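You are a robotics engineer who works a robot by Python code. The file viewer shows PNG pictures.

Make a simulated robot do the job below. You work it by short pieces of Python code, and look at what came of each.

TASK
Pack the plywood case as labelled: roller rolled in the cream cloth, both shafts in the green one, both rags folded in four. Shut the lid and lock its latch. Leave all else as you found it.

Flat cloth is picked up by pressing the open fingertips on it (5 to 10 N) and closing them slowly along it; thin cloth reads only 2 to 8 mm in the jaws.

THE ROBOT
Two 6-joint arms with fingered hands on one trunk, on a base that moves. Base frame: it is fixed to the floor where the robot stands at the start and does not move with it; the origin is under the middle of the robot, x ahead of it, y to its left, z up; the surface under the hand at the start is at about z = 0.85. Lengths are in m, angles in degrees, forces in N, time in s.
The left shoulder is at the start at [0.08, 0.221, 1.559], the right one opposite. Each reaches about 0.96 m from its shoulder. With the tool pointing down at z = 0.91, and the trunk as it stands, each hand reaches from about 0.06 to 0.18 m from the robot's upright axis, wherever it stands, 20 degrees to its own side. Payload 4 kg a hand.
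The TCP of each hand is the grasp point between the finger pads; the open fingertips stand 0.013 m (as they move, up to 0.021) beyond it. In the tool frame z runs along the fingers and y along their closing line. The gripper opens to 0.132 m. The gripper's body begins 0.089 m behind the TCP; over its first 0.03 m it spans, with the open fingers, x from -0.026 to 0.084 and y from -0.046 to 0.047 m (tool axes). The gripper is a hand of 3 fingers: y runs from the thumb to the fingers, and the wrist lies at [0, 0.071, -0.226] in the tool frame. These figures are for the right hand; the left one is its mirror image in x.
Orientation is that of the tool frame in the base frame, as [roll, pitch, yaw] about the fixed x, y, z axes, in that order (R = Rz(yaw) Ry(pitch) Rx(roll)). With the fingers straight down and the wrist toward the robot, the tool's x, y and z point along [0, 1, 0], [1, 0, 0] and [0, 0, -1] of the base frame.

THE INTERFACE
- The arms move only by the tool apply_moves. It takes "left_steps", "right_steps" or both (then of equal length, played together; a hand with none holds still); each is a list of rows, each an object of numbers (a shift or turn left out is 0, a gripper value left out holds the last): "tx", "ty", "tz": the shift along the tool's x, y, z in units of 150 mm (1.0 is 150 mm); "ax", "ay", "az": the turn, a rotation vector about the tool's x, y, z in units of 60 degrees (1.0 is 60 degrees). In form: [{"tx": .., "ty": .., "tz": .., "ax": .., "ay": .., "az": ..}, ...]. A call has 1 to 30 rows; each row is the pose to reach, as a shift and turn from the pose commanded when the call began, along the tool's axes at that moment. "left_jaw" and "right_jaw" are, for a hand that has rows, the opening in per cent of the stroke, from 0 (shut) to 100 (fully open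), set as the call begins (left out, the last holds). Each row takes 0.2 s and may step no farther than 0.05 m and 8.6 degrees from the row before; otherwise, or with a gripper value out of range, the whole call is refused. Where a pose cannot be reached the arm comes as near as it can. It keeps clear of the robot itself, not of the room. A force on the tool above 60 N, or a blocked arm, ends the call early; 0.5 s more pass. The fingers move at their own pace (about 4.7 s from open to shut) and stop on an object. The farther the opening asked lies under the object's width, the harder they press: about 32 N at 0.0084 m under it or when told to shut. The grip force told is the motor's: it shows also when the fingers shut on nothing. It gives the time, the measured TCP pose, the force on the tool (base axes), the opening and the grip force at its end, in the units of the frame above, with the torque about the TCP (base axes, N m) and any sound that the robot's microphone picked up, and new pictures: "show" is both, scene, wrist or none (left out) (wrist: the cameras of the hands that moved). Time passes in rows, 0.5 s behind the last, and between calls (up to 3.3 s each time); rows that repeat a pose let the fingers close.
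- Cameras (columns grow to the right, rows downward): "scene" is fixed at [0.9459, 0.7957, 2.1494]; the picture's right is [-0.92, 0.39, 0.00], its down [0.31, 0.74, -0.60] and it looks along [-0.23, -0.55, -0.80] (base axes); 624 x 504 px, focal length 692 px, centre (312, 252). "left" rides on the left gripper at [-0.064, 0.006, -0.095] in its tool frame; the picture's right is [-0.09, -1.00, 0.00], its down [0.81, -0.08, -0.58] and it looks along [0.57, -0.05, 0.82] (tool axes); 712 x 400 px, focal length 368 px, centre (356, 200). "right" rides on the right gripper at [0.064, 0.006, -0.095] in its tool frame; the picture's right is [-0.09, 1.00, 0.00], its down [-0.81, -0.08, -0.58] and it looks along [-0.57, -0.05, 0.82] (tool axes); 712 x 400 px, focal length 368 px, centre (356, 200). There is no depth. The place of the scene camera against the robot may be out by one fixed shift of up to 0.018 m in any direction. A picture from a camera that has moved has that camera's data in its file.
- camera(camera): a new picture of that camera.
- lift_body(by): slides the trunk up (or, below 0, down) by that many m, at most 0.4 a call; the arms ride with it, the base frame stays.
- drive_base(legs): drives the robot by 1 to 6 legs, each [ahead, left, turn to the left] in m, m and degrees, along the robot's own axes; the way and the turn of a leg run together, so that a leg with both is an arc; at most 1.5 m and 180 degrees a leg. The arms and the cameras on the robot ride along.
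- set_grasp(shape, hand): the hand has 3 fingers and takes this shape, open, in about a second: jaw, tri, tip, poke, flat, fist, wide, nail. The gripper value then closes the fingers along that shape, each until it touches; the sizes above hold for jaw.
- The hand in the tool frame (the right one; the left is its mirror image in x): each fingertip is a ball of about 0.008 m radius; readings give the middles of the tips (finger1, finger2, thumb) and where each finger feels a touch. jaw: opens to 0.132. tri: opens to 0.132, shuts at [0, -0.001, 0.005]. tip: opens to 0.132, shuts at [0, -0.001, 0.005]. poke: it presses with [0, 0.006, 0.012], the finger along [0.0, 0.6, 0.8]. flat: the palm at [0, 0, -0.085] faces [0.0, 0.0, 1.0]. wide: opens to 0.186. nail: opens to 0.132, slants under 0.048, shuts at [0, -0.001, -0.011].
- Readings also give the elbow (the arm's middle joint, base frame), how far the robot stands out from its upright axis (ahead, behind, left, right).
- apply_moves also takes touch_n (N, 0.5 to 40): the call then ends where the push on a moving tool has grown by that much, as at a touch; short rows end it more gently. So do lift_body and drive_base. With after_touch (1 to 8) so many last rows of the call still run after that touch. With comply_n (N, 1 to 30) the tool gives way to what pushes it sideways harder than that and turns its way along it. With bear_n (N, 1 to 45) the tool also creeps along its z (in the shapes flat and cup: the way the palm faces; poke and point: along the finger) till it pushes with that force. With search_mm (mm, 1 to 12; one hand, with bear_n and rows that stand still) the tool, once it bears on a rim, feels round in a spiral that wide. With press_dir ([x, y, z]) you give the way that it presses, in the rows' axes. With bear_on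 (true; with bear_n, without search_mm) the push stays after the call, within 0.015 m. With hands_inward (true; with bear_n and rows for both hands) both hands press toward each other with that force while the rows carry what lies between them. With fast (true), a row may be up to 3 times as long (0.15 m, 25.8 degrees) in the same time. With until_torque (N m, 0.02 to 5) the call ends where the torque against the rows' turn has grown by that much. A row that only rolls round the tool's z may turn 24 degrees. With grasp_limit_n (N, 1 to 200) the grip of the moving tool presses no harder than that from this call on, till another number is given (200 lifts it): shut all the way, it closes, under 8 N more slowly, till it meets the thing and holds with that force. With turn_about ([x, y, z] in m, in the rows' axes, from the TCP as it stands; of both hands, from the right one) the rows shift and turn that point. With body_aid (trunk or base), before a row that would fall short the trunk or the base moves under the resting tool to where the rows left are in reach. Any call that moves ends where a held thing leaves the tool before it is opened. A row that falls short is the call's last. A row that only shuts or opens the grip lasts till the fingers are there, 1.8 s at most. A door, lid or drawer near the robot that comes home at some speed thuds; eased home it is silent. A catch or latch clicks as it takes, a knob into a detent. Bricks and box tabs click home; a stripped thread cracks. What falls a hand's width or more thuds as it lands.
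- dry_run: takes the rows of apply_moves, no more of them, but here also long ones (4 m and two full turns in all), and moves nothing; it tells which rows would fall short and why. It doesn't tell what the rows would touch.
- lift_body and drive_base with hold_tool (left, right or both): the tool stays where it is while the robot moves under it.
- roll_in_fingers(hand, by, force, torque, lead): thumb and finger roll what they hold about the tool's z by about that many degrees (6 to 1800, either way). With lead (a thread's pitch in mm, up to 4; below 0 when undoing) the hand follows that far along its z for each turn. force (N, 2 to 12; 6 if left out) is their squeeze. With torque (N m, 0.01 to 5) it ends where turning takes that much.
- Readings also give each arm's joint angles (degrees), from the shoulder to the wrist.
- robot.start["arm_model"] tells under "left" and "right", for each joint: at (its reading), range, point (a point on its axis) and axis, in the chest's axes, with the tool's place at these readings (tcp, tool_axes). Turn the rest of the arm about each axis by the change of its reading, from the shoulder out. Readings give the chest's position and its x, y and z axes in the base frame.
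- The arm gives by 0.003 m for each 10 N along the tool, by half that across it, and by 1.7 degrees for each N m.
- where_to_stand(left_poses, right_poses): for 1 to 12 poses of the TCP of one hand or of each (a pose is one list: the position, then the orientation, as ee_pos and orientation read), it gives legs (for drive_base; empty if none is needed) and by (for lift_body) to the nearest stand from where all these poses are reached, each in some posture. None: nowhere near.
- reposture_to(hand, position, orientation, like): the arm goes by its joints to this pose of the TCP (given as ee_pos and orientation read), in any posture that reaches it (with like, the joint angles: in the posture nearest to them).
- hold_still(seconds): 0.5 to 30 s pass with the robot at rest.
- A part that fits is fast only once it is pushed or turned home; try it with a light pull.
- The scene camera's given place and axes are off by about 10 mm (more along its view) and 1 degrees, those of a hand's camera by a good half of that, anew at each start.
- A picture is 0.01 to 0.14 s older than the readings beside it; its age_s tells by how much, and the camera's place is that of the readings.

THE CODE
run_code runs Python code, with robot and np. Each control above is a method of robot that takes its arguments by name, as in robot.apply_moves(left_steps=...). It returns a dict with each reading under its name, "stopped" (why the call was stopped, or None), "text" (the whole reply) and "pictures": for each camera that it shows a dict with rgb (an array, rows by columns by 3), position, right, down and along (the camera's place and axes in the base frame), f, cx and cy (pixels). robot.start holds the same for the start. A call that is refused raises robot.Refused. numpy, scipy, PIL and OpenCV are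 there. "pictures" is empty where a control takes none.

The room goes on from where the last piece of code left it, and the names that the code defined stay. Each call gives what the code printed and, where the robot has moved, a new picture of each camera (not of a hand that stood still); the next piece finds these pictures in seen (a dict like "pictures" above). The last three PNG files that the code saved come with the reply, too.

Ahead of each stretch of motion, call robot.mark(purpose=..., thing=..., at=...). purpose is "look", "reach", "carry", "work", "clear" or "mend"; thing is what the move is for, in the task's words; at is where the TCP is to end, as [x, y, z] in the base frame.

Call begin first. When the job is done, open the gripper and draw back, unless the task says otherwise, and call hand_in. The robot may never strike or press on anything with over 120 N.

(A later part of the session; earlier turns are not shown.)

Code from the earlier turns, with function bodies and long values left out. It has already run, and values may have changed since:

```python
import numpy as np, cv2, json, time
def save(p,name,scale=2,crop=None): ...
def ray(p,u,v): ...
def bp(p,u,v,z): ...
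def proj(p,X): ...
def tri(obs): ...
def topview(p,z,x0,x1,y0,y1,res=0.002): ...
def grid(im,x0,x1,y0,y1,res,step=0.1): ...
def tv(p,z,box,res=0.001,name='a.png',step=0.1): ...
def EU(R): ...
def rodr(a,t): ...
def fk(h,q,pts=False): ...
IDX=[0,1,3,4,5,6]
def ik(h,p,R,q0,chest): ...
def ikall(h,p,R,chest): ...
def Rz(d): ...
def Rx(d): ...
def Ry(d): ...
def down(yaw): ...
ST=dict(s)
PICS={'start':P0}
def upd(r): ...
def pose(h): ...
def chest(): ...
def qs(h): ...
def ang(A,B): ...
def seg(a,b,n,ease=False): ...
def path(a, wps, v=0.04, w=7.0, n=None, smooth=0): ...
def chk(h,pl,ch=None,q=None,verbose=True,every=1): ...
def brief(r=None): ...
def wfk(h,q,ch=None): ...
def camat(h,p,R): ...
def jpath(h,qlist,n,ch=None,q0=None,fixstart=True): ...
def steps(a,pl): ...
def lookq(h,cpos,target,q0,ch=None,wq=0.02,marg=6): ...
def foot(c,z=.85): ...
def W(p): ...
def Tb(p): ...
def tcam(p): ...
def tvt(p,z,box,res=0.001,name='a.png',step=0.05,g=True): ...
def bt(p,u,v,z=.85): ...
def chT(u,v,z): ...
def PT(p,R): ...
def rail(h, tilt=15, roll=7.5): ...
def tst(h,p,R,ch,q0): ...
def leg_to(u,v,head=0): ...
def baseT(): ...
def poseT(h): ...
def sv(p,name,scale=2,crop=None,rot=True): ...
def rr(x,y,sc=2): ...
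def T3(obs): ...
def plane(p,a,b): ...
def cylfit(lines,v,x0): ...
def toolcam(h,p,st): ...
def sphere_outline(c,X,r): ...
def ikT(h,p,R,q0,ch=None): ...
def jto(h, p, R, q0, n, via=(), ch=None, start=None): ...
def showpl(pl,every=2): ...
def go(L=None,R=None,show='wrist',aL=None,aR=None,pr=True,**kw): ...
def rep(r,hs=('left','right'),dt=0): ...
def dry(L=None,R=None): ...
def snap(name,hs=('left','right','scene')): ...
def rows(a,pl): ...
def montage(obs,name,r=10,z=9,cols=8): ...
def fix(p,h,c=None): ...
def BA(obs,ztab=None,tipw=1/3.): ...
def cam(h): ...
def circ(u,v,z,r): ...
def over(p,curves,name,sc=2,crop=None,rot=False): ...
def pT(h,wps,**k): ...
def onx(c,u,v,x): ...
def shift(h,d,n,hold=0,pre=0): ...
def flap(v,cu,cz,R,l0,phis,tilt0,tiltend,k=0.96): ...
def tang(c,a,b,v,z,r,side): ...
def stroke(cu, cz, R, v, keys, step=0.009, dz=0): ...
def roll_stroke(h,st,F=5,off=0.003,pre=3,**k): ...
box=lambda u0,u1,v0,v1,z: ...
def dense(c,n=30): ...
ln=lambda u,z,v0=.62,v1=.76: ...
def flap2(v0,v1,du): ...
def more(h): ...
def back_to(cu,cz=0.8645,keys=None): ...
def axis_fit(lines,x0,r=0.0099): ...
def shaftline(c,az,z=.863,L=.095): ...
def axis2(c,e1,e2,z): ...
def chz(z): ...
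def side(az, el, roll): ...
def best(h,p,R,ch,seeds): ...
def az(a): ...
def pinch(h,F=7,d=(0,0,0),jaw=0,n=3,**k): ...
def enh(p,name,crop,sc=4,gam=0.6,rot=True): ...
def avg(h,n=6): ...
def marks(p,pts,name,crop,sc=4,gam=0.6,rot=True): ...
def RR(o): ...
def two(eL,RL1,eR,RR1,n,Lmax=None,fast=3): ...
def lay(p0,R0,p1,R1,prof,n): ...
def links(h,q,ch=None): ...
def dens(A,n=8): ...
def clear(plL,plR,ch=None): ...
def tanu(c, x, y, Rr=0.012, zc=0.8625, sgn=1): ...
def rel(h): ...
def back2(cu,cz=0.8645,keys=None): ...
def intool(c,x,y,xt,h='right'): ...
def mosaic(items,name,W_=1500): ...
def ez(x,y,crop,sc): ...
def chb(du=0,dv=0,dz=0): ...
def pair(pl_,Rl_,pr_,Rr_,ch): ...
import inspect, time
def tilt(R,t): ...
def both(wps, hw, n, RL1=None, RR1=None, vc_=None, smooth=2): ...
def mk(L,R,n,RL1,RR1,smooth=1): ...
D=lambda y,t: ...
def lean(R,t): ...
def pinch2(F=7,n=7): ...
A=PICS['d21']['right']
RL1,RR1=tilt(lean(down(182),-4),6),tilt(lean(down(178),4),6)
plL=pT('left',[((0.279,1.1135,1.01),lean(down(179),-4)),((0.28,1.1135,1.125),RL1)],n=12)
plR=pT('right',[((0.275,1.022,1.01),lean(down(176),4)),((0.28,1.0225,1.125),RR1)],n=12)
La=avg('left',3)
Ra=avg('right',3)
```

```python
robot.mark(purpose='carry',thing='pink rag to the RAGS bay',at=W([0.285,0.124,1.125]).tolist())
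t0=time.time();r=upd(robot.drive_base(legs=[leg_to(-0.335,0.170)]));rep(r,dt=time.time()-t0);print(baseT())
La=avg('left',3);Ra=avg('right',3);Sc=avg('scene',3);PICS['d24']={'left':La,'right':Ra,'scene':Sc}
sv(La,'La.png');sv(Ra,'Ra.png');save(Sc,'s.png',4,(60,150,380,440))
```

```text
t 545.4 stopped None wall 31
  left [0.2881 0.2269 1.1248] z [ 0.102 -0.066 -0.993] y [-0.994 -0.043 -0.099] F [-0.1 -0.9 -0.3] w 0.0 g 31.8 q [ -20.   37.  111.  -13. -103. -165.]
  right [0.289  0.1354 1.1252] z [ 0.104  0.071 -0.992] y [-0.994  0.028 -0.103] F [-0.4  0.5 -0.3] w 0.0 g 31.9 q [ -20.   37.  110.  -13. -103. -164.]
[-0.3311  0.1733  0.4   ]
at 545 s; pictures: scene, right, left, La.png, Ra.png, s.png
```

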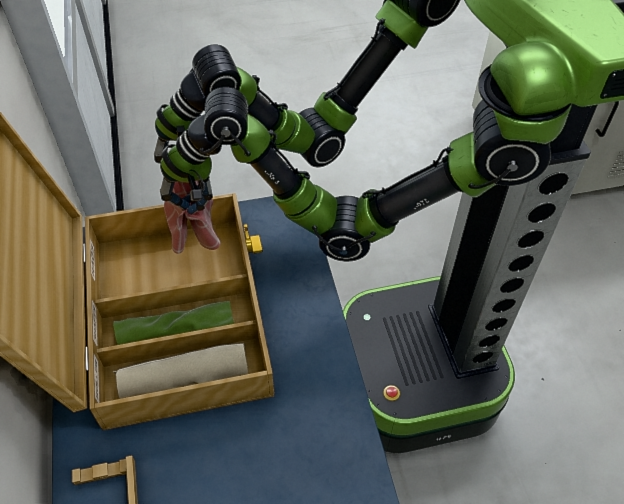

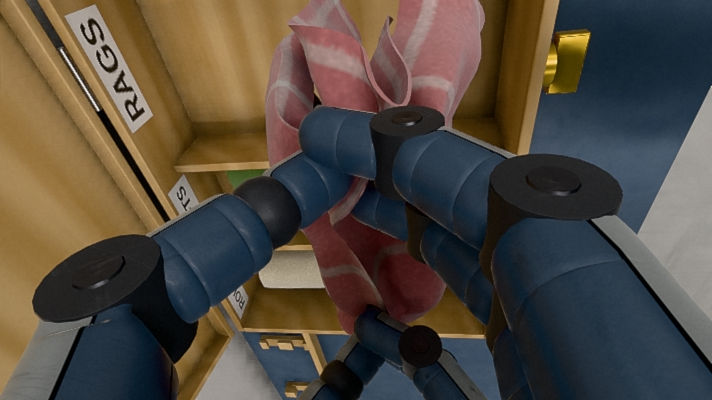

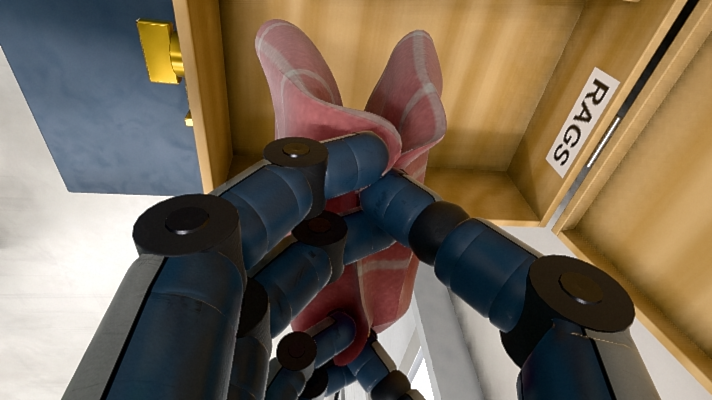

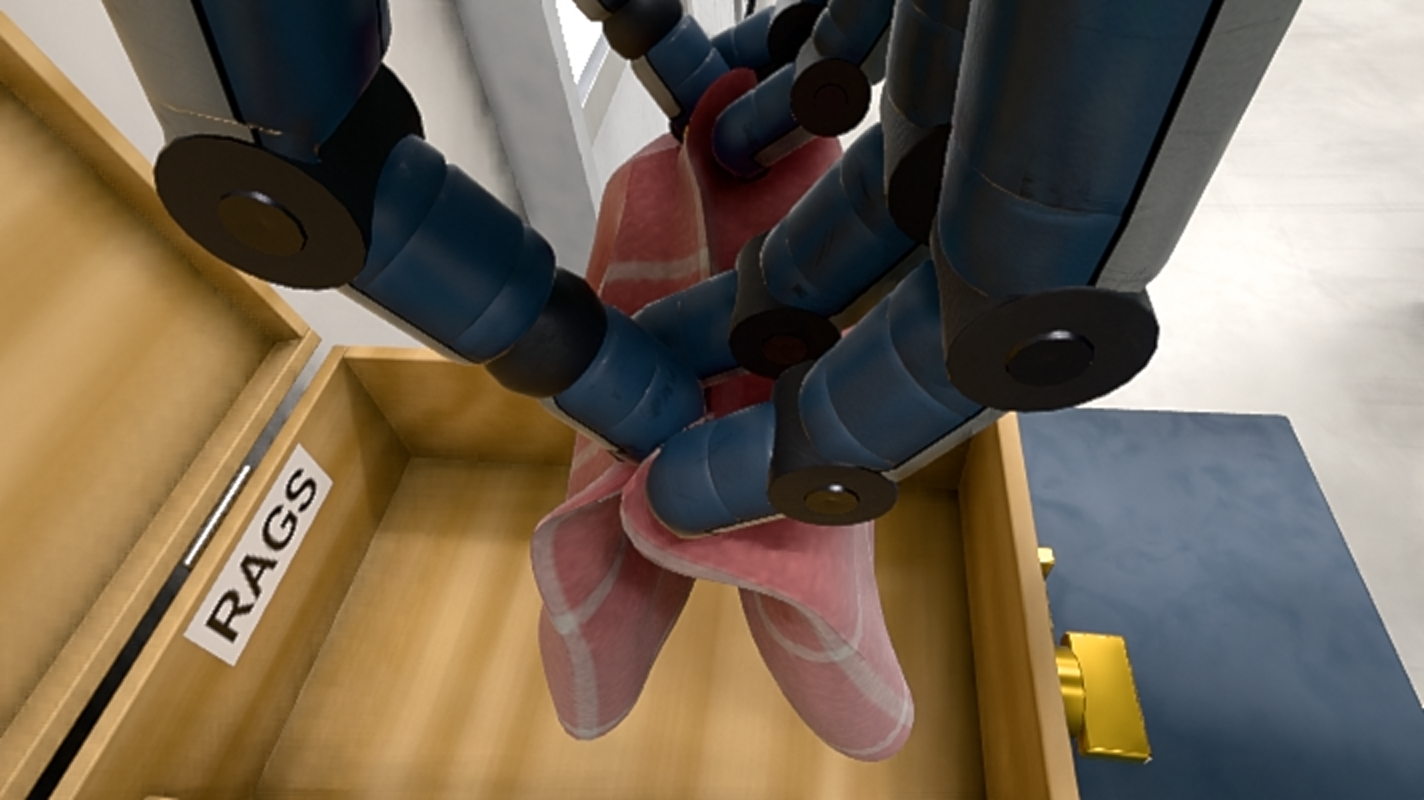

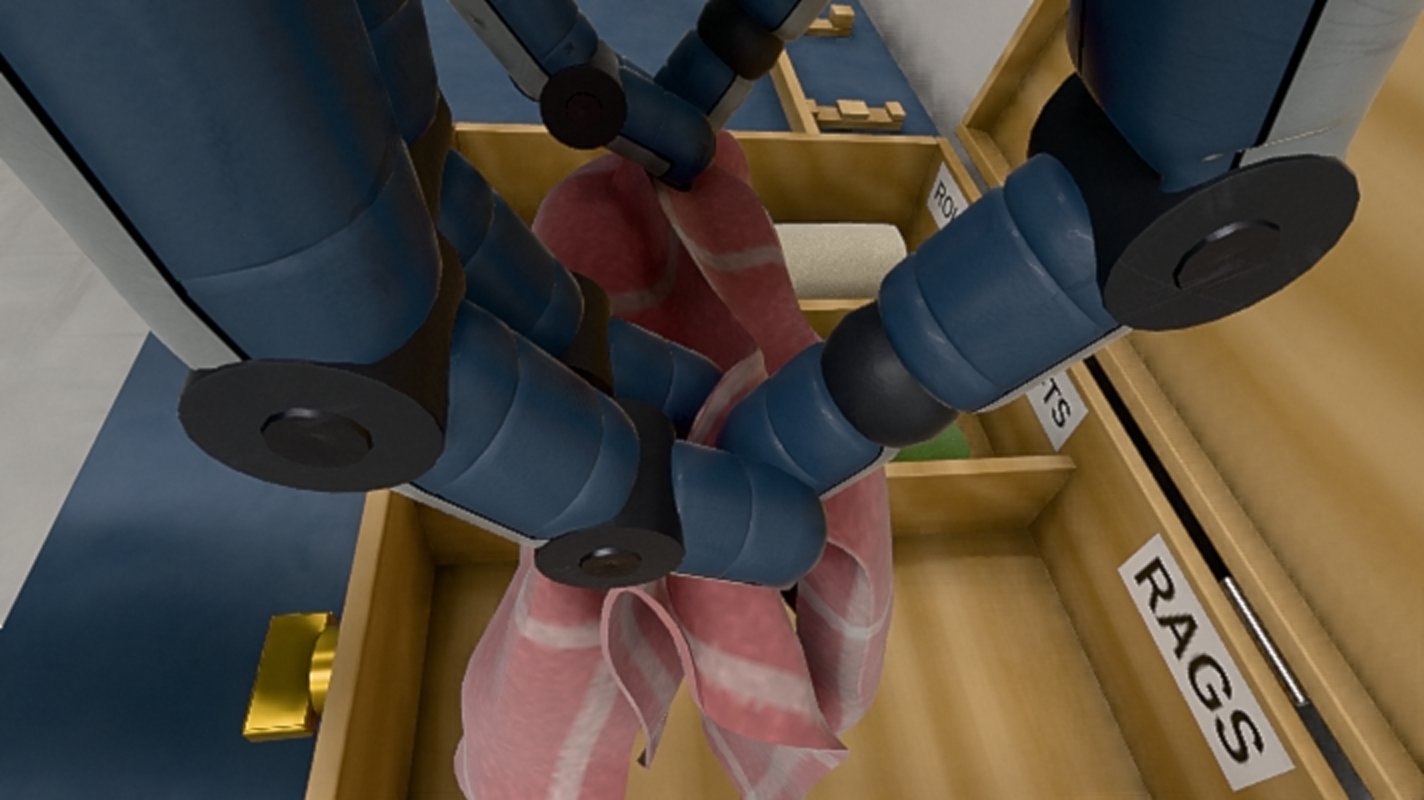

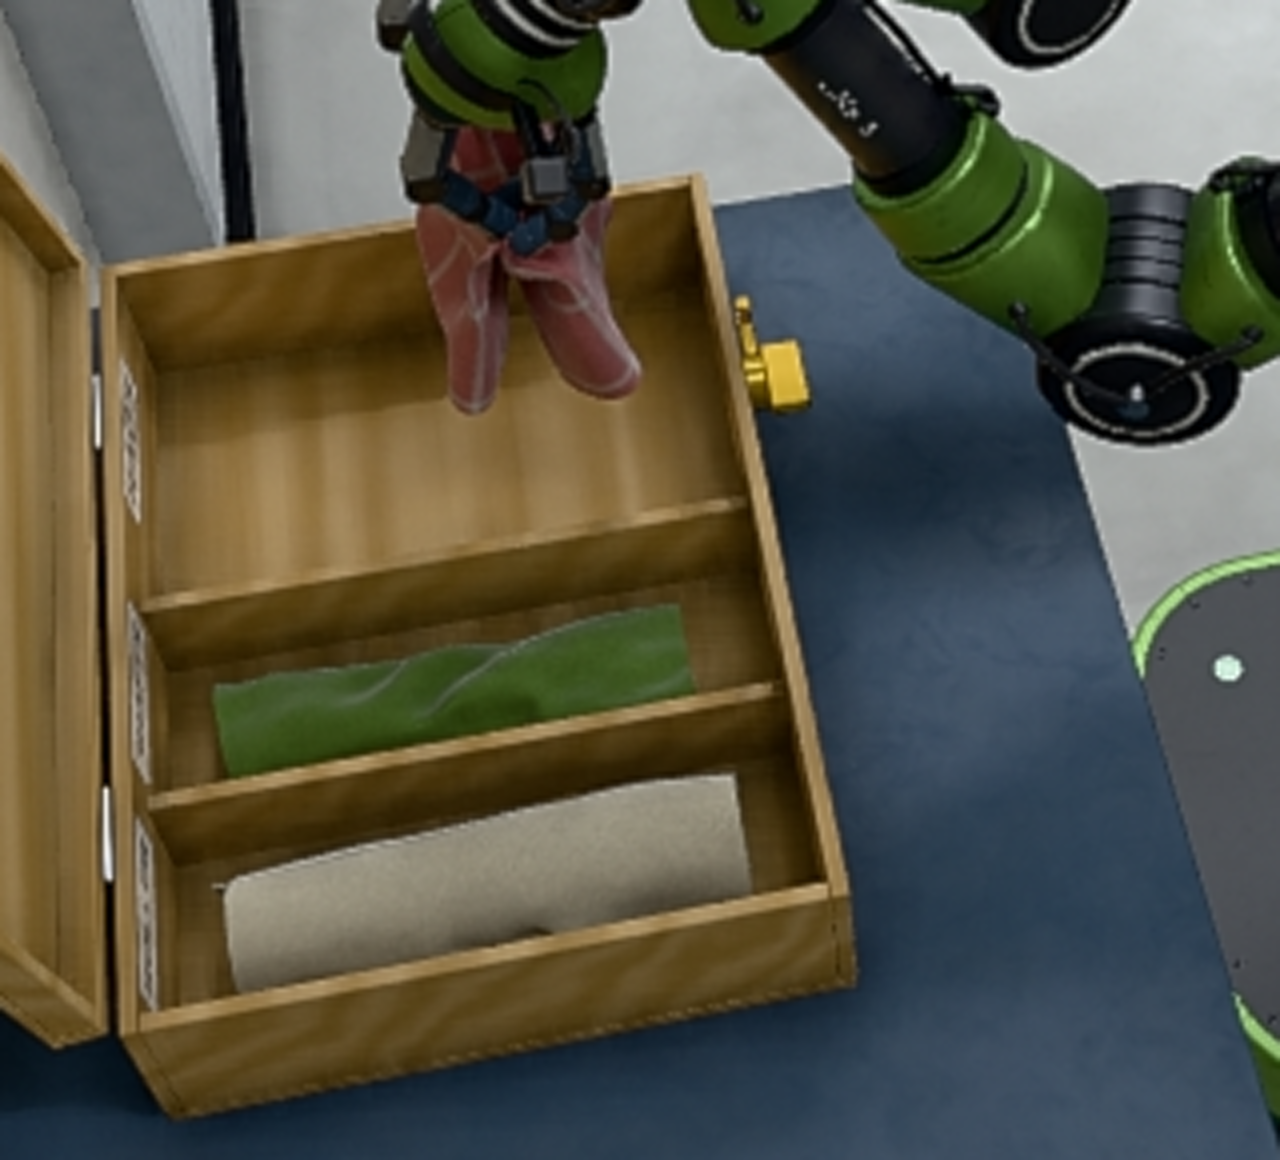

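```python
for nm,px,z in [('floor BR',(411,458),0.858),('floor FR',(958,490),0.858),('floor BL',(262,775),0.858),('rim BR in',(347,360),0.949),('rim FR in',(1000,415),0.949)]:
    print('L',nm,bt(La,*rr(*px),z))
for nm,px,z in [('floor BL',(1030,527),0.858),('floor FL',(435,565),0.858),('div top B',(1075,466),0.921),('rim FL',(938,145),0.949)]:
    print('R',nm,bt(Ra,*rr(*px),z))
S=lambda x,y:(60+x/4,150+y/4)
print('far leg',T3([(La,*rr(582,740)),(Sc,*S(472,412))]))
print('near leg',T3([(La,*rr(880,758)),(Sc,*S(625,393))]))
print('chk BR',T3([(La,*rr(411,458)),(Sc,*S(158,372))]))
for z in (0.97,0.985,1.0): print(z,bt(La,*rr(582,740),z),bt(La,*rr(880,758),z))
```

```text
L floor BR [0.5212 0.0649 0.858 ]
L floor FR [0.1952 0.0655 0.858 ]
L floor BL [0.5208 0.2454 0.858 ]
L rim BR in [0.5165 0.0661 0.949 ]
L rim FR in [0.1928 0.085  0.949 ]
R floor BL [0.5184 0.2637 0.858 ]
R floor FL [0.1925 0.2645 0.858 ]
R div top B [0.5131 0.2625 0.921 ]
R rim FL [0.5156 0.5137 0.949 ]
far leg (array([0.3269, 0.2502, 1.0136]), [array([1.6, 1.1]), array([0.5, 0.1])])
near leg (array([0.2499, 0.2434, 1.0002]), [array([ 0.5, -0. ]), array([ 0.1, -0.1])])
chk BR (array([0.5107, 0.0741, 0.8734]), [array([0.2, 0.8]), array([0.2, 0.3])])
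0.97 [0.3391 0.2404 0.97  ] [0.2473 0.2356 0.97  ]
0.985 [0.3345 0.2439 0.985 ] [0.2484 0.2394 0.985 ]
1.0 [0.33   0.2474 1.    ] [0.2496 0.2433 1.    ]
at 545 s; pictures: none, as the robot has not moved
```

```python
def HL(t,y=182): return tilt(lean(down(y),-5),t)
def HR(t,y=179): return tilt(lean(down(y),2),t)
vL,vR=0.221,0.129
wp=[(0.268,1.03,4),(0.266,0.985,2),(0.285,0.973,0),(0.365,0.962,0)]
plL=pT('left',[((u,vL,z),HL(t)) for u,z,t in wp],n=15,smooth=1)
plR=pT('right',[((u,vR,z),HR(t)) for u,z,t in wp],n=15,smooth=1)
chk('left',plL);chk('right',plR);assert dry(plL,plR)
robot.mark(purpose='carry',thing='pink rag into the RAGS bay',at=W([0.467,vR,0.896]).tolist())
go(L=plL,R=plR,show=None)
La=avg('left',3);Ra=avg('right',3);Sc=avg('scene',3);PICS['d25']={'left':La,'right':Ra,'scene':Sc}
sv(La,'La.png');sv(Ra,'Ra.png');save(Sc,'s.png',6,(80,180,280,330))
```

```text
left n 15 bad [] qend [ -16.   36.   81.   -8.  -78. -161.] min [ -20.   24.   81.  -12. -101. -164.] max [ -16.   36.  110.   -8.  -78. -161.]
right n 15 bad [] qend [ -17.   36.   81.  -10.  -78. -162.] min [ -21.   24.   81.  -14. -101. -164.] max [ -17.   36.  110.  -10.  -78. -162.]
t 548.9 stopped None wall 26
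  > left joints allow a turn about the tool's z of: [10.0, -20.0]
  > right joints allow a turn about the tool's z of: [20.0, -10.0]
  left [0.3648 0.2202 0.9618] z [-0.001 -0.087 -0.996] y [-0.999 -0.033  0.003] F [-0.9 -0.6 -0.1] w 0.0 g 31.9 q [ -16.   35.   83.   -8.  -78. -162.]
  right [0.3649 0.1287 0.9618] z [ 0.002  0.037 -0.999] y [-1.     0.014 -0.002] F [-0.1  0.4 -0.2] w 0.0 g 32.0 q [ -17.   35.   83.  -10.  -79. -163.]
at 549 s; pictures: scene, right, left, La.png, Ra.png, s.png
```

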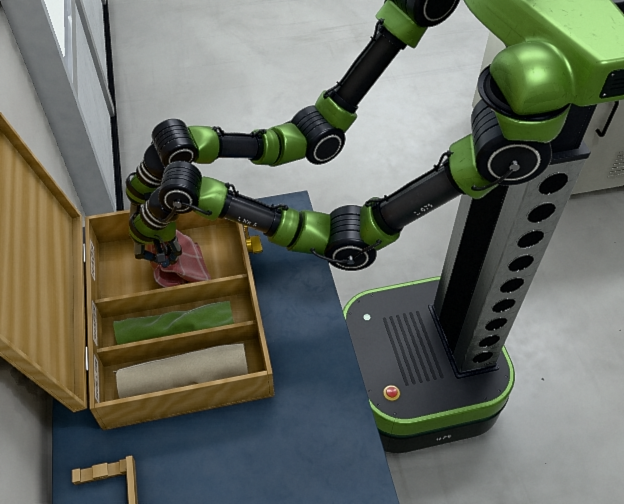

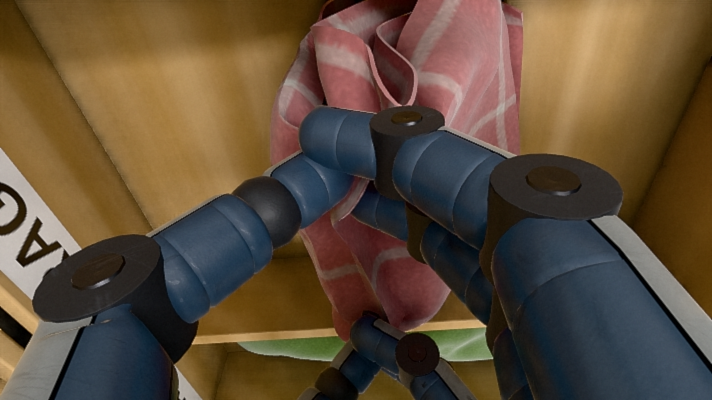

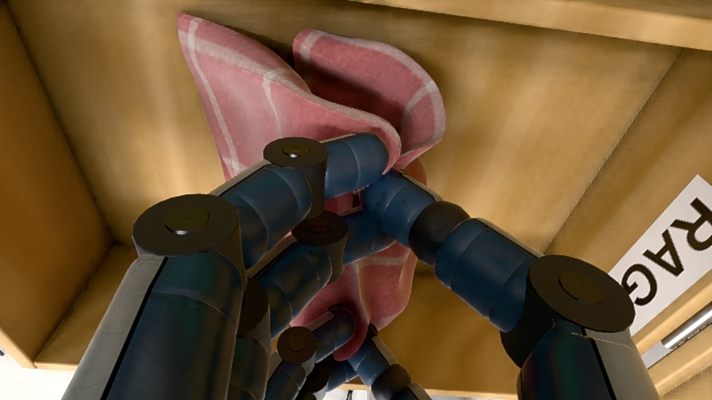

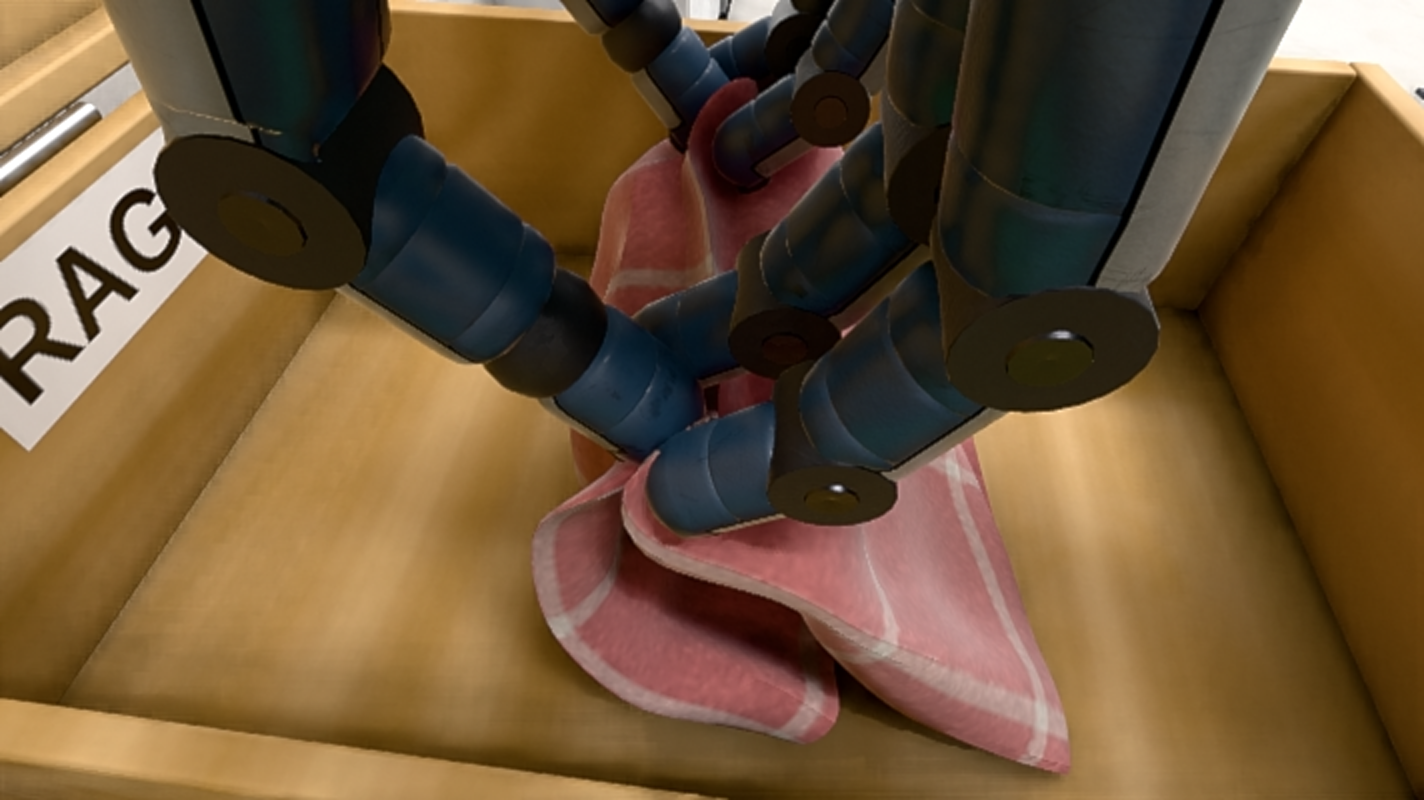

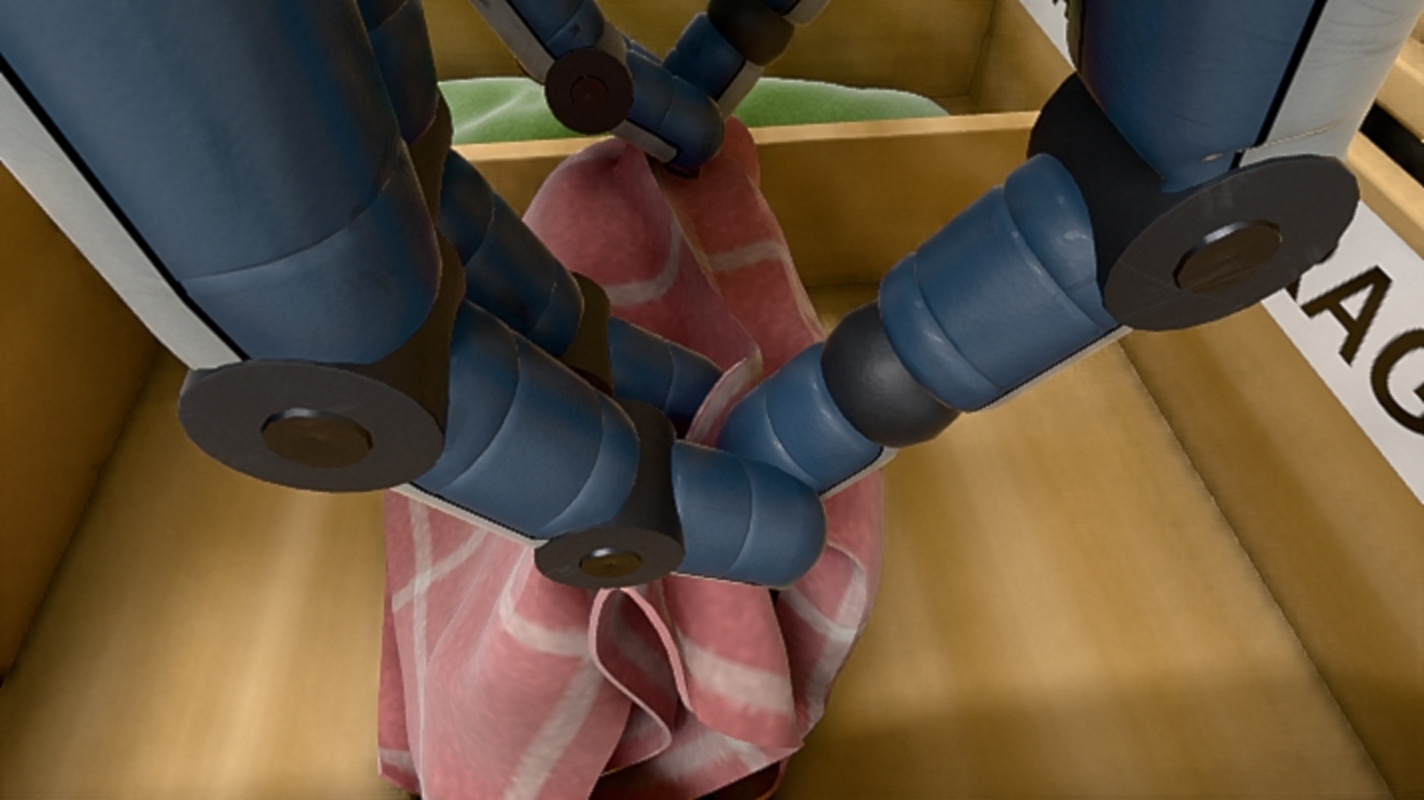

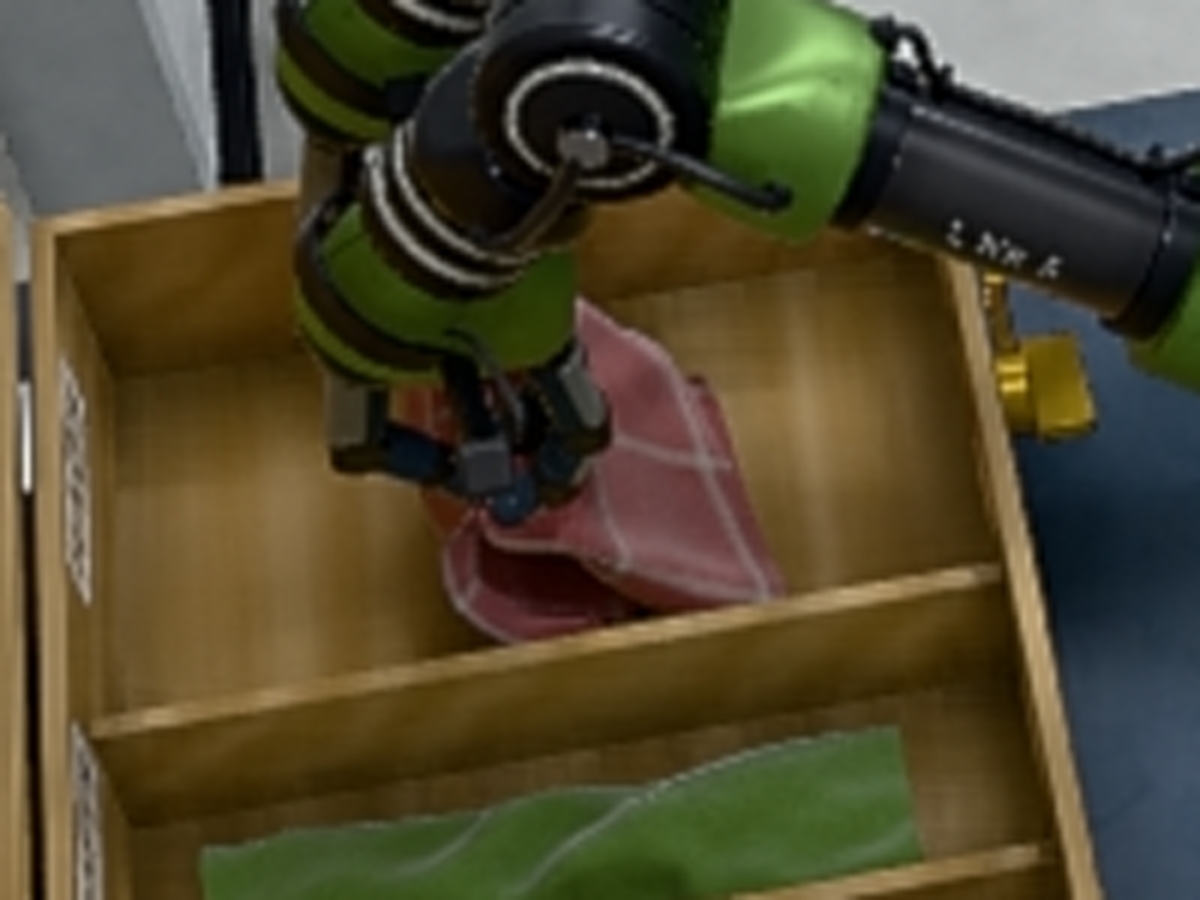

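```python
wp=[(0.425,0.948,9),(0.457,0.922,17),(0.467,0.898,20)]
plL=pT('left',[((u,vL,z),HL(t)) for u,z,t in wp],n=10,smooth=1)
plR=pT('right',[((u,vR,z),HR(t)) for u,z,t in wp],n=10,smooth=1)
chk('left',plL);chk('right',plR);assert dry(plL,plR)
go(L=plL,R=plR,show=None)
La=avg('left',3);Ra=avg('right',3);Sc=avg('scene',3);PICS['d26']={'left':La,'right':Ra,'scene':Sc}
sv(La,'La.png');sv(Ra,'Ra.png');save(Sc,'s.png',6,(60,180,260,330))
```

```text
left n 10 bad [] qend [ -16.   37.   62.  -16.  -40. -155.] min [ -16.   36.   62.  -16.  -74. -161.] max [ -16.   38.   80.   -8.  -40. -155.]
right n 10 bad [] qend [ -16.   37.   62.  -20.  -42. -154.] min [ -17.   36.   62.  -20.  -75. -162.] max [ -16.   38.   80.  -11.  -42. -154.]
t 551.5 stopped None wall 18
  > left joints allow a turn about the tool's z of: [10.0, -20.0]
  > right joints allow a turn about the tool's z of: [20.0, -10.0]
  left [0.467  0.2215 0.898 ] z [ 0.339 -0.082 -0.937] y [-0.941 -0.035 -0.337] F [-0.5 -0.5 -0.4] w 0.0 g 32.0 q [ -16.   36.   64.  -16.  -41. -155.]
  right [0.4671 0.1283 0.8979] z [ 0.339  0.035 -0.94 ] y [-0.941  0.02  -0.338] F [-1.5  0.9 -0.8] w 0.0 g 31.5 q [ -16.   36.   64.  -20.  -42. -154.]
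at 552 s; pictures: scene, right, left, La.png, Ra.png, s.png
```

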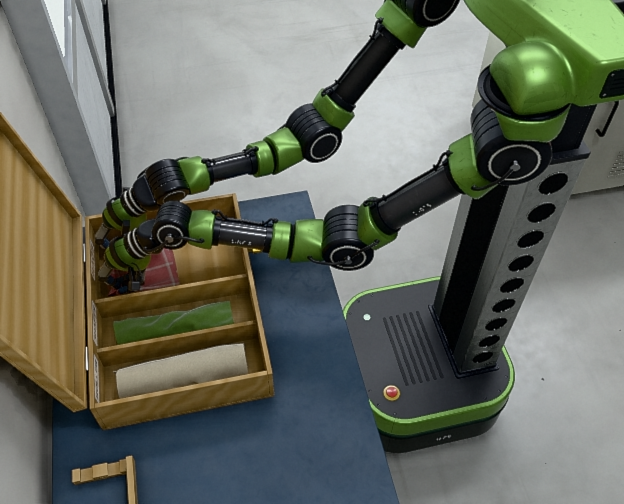

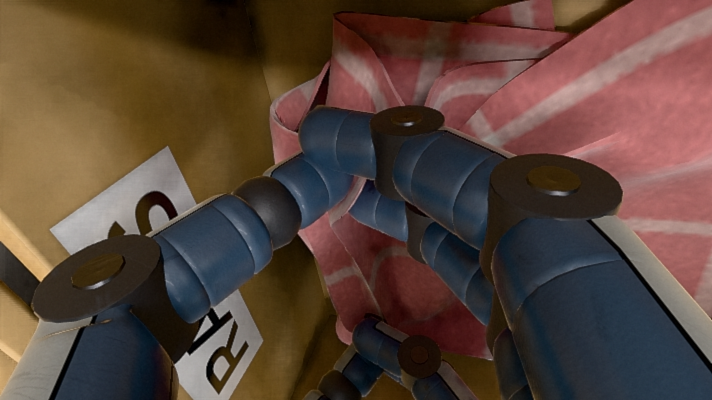

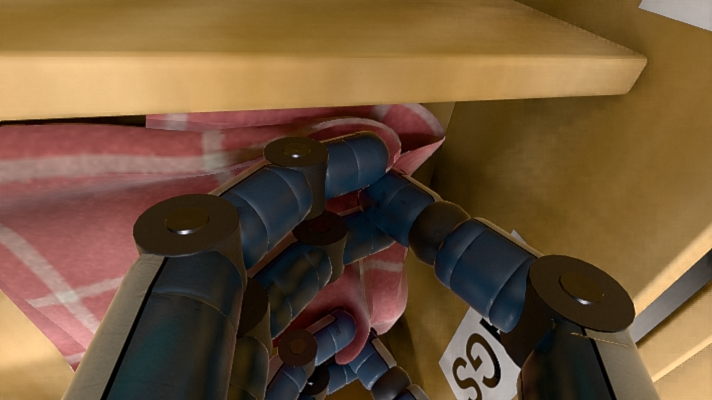

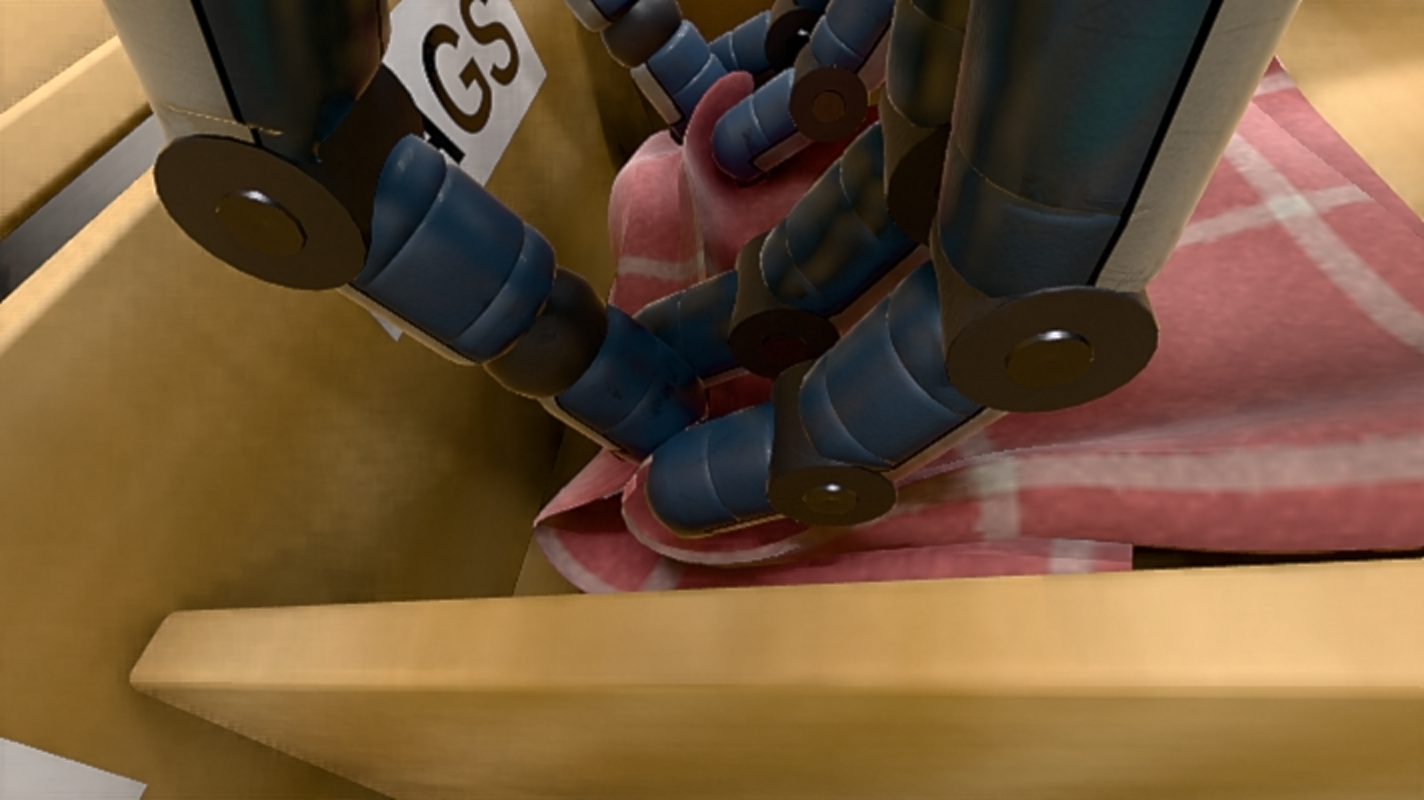

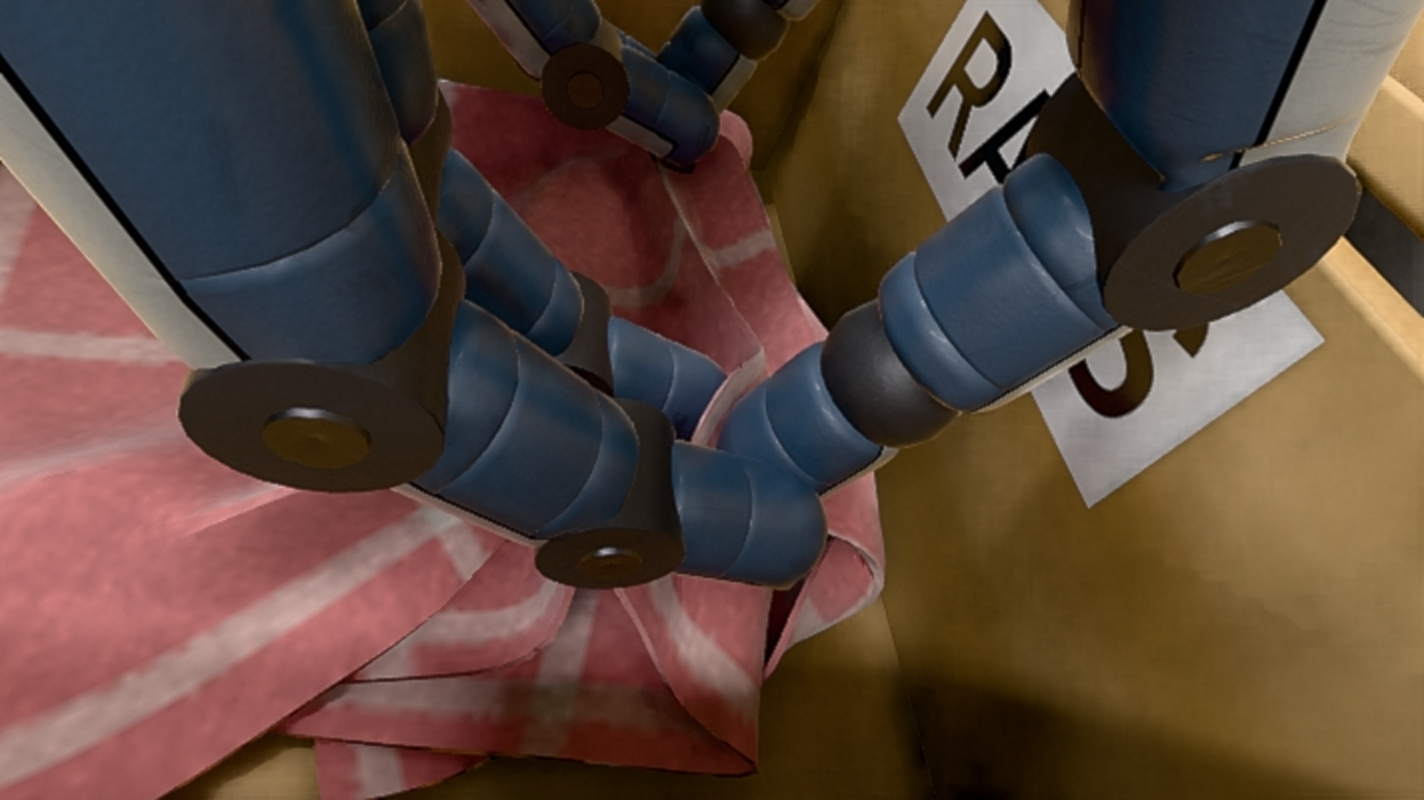

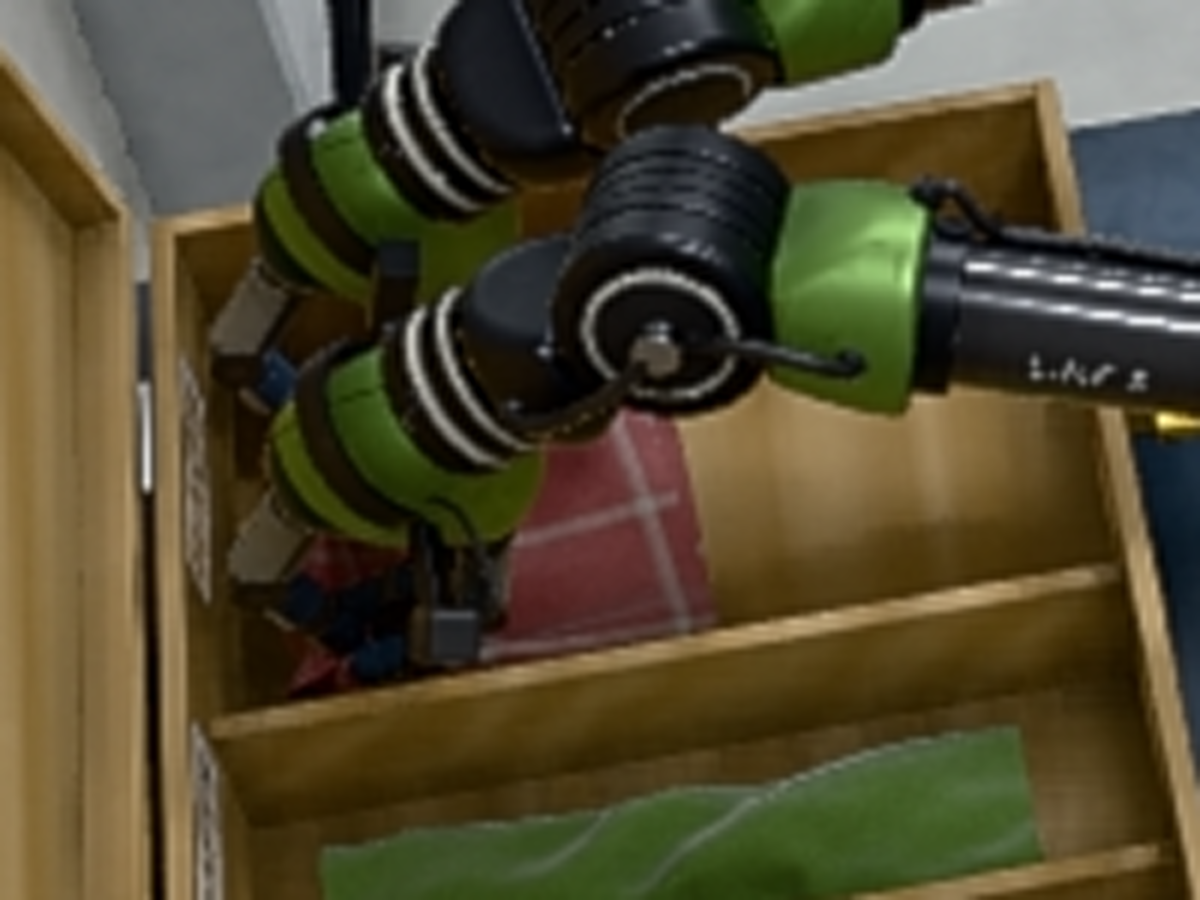

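```python
print(bt(La,*rr(1132,545),0.866),bt(La,*rr(1280,60),0.875),bt(La,*rr(535,525),0.885))
wp=[(0.44,0.96,25),(0.445,1.012,34),(0.478,1.008,40),(0.478,0.984,40),(0.455,0.971,40),(0.405,0.957,40)]
plL=pT('left',[((u,vL,z),HL(t)) for u,z,t in wp],n=20,smooth=1)
plR=pT('right',[((u,vR,z),HR(t)) for u,z,t in wp],n=20,smooth=1)
qL,_=chk('left',plL);qR,_=chk('right',plR);print(dry(plL,plR))
print(links('left',qL),links('right',qR))
for z,u in((0.935,0.375),(0.92,0.365)):
    q,e=ikT('right',np.array([u,vR,z]),HR(40),qR);print(np.round(q[IDX]),e,links('right',q))
```

```text
[0.4066 0.2325 0.866 ] [0.3569 0.1268 0.875 ] [0.4985 0.233  0.885 ]
left n 20 bad [] qend [ -19.   18.   92.  -29.  -34. -147.] min [ -19.   18.   66.  -29.  -47. -157.] max [ -16.   35.   92.  -16.  -31. -147.]
right n 20 bad [] qend [ -20.   18.   92.  -35.  -36. -145.] min [ -20.   18.   66.  -35.  -49. -156.] max [ -16.   35.   92.  -20.  -33. -145.]
True
[[-0.2548  0.3933  1.3486]
 [-0.1109  0.3449  1.0036]
 [ 0.2061  0.2382  1.0839]
 [ 0.3281  0.2315  1.0486]
 [ 0.4049  0.221   0.957 ]] [[-0.2506 -0.0483  1.3486]
 [-0.1076  0.0052  1.0041]
 [ 0.2058  0.1224  1.0844]
 [ 0.3279  0.1248  1.0489]
 [ 0.4049  0.129   0.957 ]]
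[ -21.   13.   95.  -38.  -35. -141.] 1.5263084390682604e-09 [[-0.2506 -0.0483  1.3486]
 [-0.1369 -0.0028  0.9922]
 [ 0.1758  0.1224  1.0624]
 [ 0.2979  0.1248  1.0269]
 [ 0.3749  0.129   0.935 ]]
[ -22.   11.   95.  -40.  -34. -139.] 2.3746751153566596e-13 [[-0.2506 -0.0483  1.3486]
 [-0.1479 -0.0062  0.9885]
 [ 0.1658  0.1224  1.0474]
 [ 0.2879  0.1248  1.0119]
 [ 0.3649  0.129   0.92  ]]
at 552 s; pictures: scene
```

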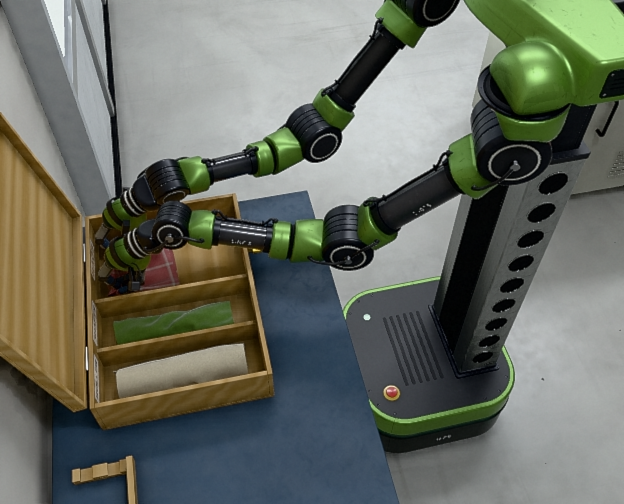

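```python
wp=[(0.44,0.96,27),(0.445,1.012,38),(0.478,1.008,45),(0.478,0.984,45),(0.455,0.971,45),(0.405,0.957,45)]
plL=pT('left',[((u,vL,z),HL(t)) for u,z,t in wp],n=20,smooth=1)
plR=pT('right',[((u,vR,z),HR(t)) for u,z,t in wp],n=20,smooth=1)
qL,_=chk('left',plL);qR,_=chk('right',plR);assert dry(plL,plR)
robot.mark(purpose='mend',thing='pink rag, lay it with even ends',at=W([0.38,vR,0.935]).tolist())
go(L=plL,R=plR,show=None)
La=avg('left',3);Ra=avg('right',3);Sc=avg('scene',3);PICS['d27']={'left':La,'right':Ra,'scene':Sc}
sv(La,'La.png');sv(Ra,'Ra.png');save(Sc,'s.png',6,(60,180,260,330))
```

```text
left n 20 bad [] qend [ -20.   16.   92.  -37.  -28. -140.] min [ -20.   16.   66.  -37.  -46. -156.] max [ -16.   35.   92.  -17.  -26. -140.]
right n 20 bad [] qend [ -20.   16.   92.  -43.  -30. -137.] min [ -20.   16.   66.  -43.  -47. -156.] max [ -16.   35.   92.  -21.  -28. -137.]
t 556.1 stopped None wall 31
  > left joints allow a turn about the tool's z of: [10.0, -30.0]
  > right joints allow a turn about the tool's z of: [20.0, -10.0]
  left [0.4053 0.2211 0.9569] z [ 0.707 -0.089 -0.702] y [-0.706 -0.035 -0.707] F [-0.4  0.7 -0.4] w 0.0 g 32.2 q [ -20.   15.   93.  -37.  -28. -140.]
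  right [0.4047 0.1291 0.9567] z [ 0.708  0.033 -0.705] y [-0.706  0.019 -0.708] F [-1.8  0.4 -2.3] w 0.0 g 32.1 q [ -21.   16.   92.  -43.  -30. -137.]
at 556 s; pictures: scene, right, left, La.png, Ra.png, s.png
```

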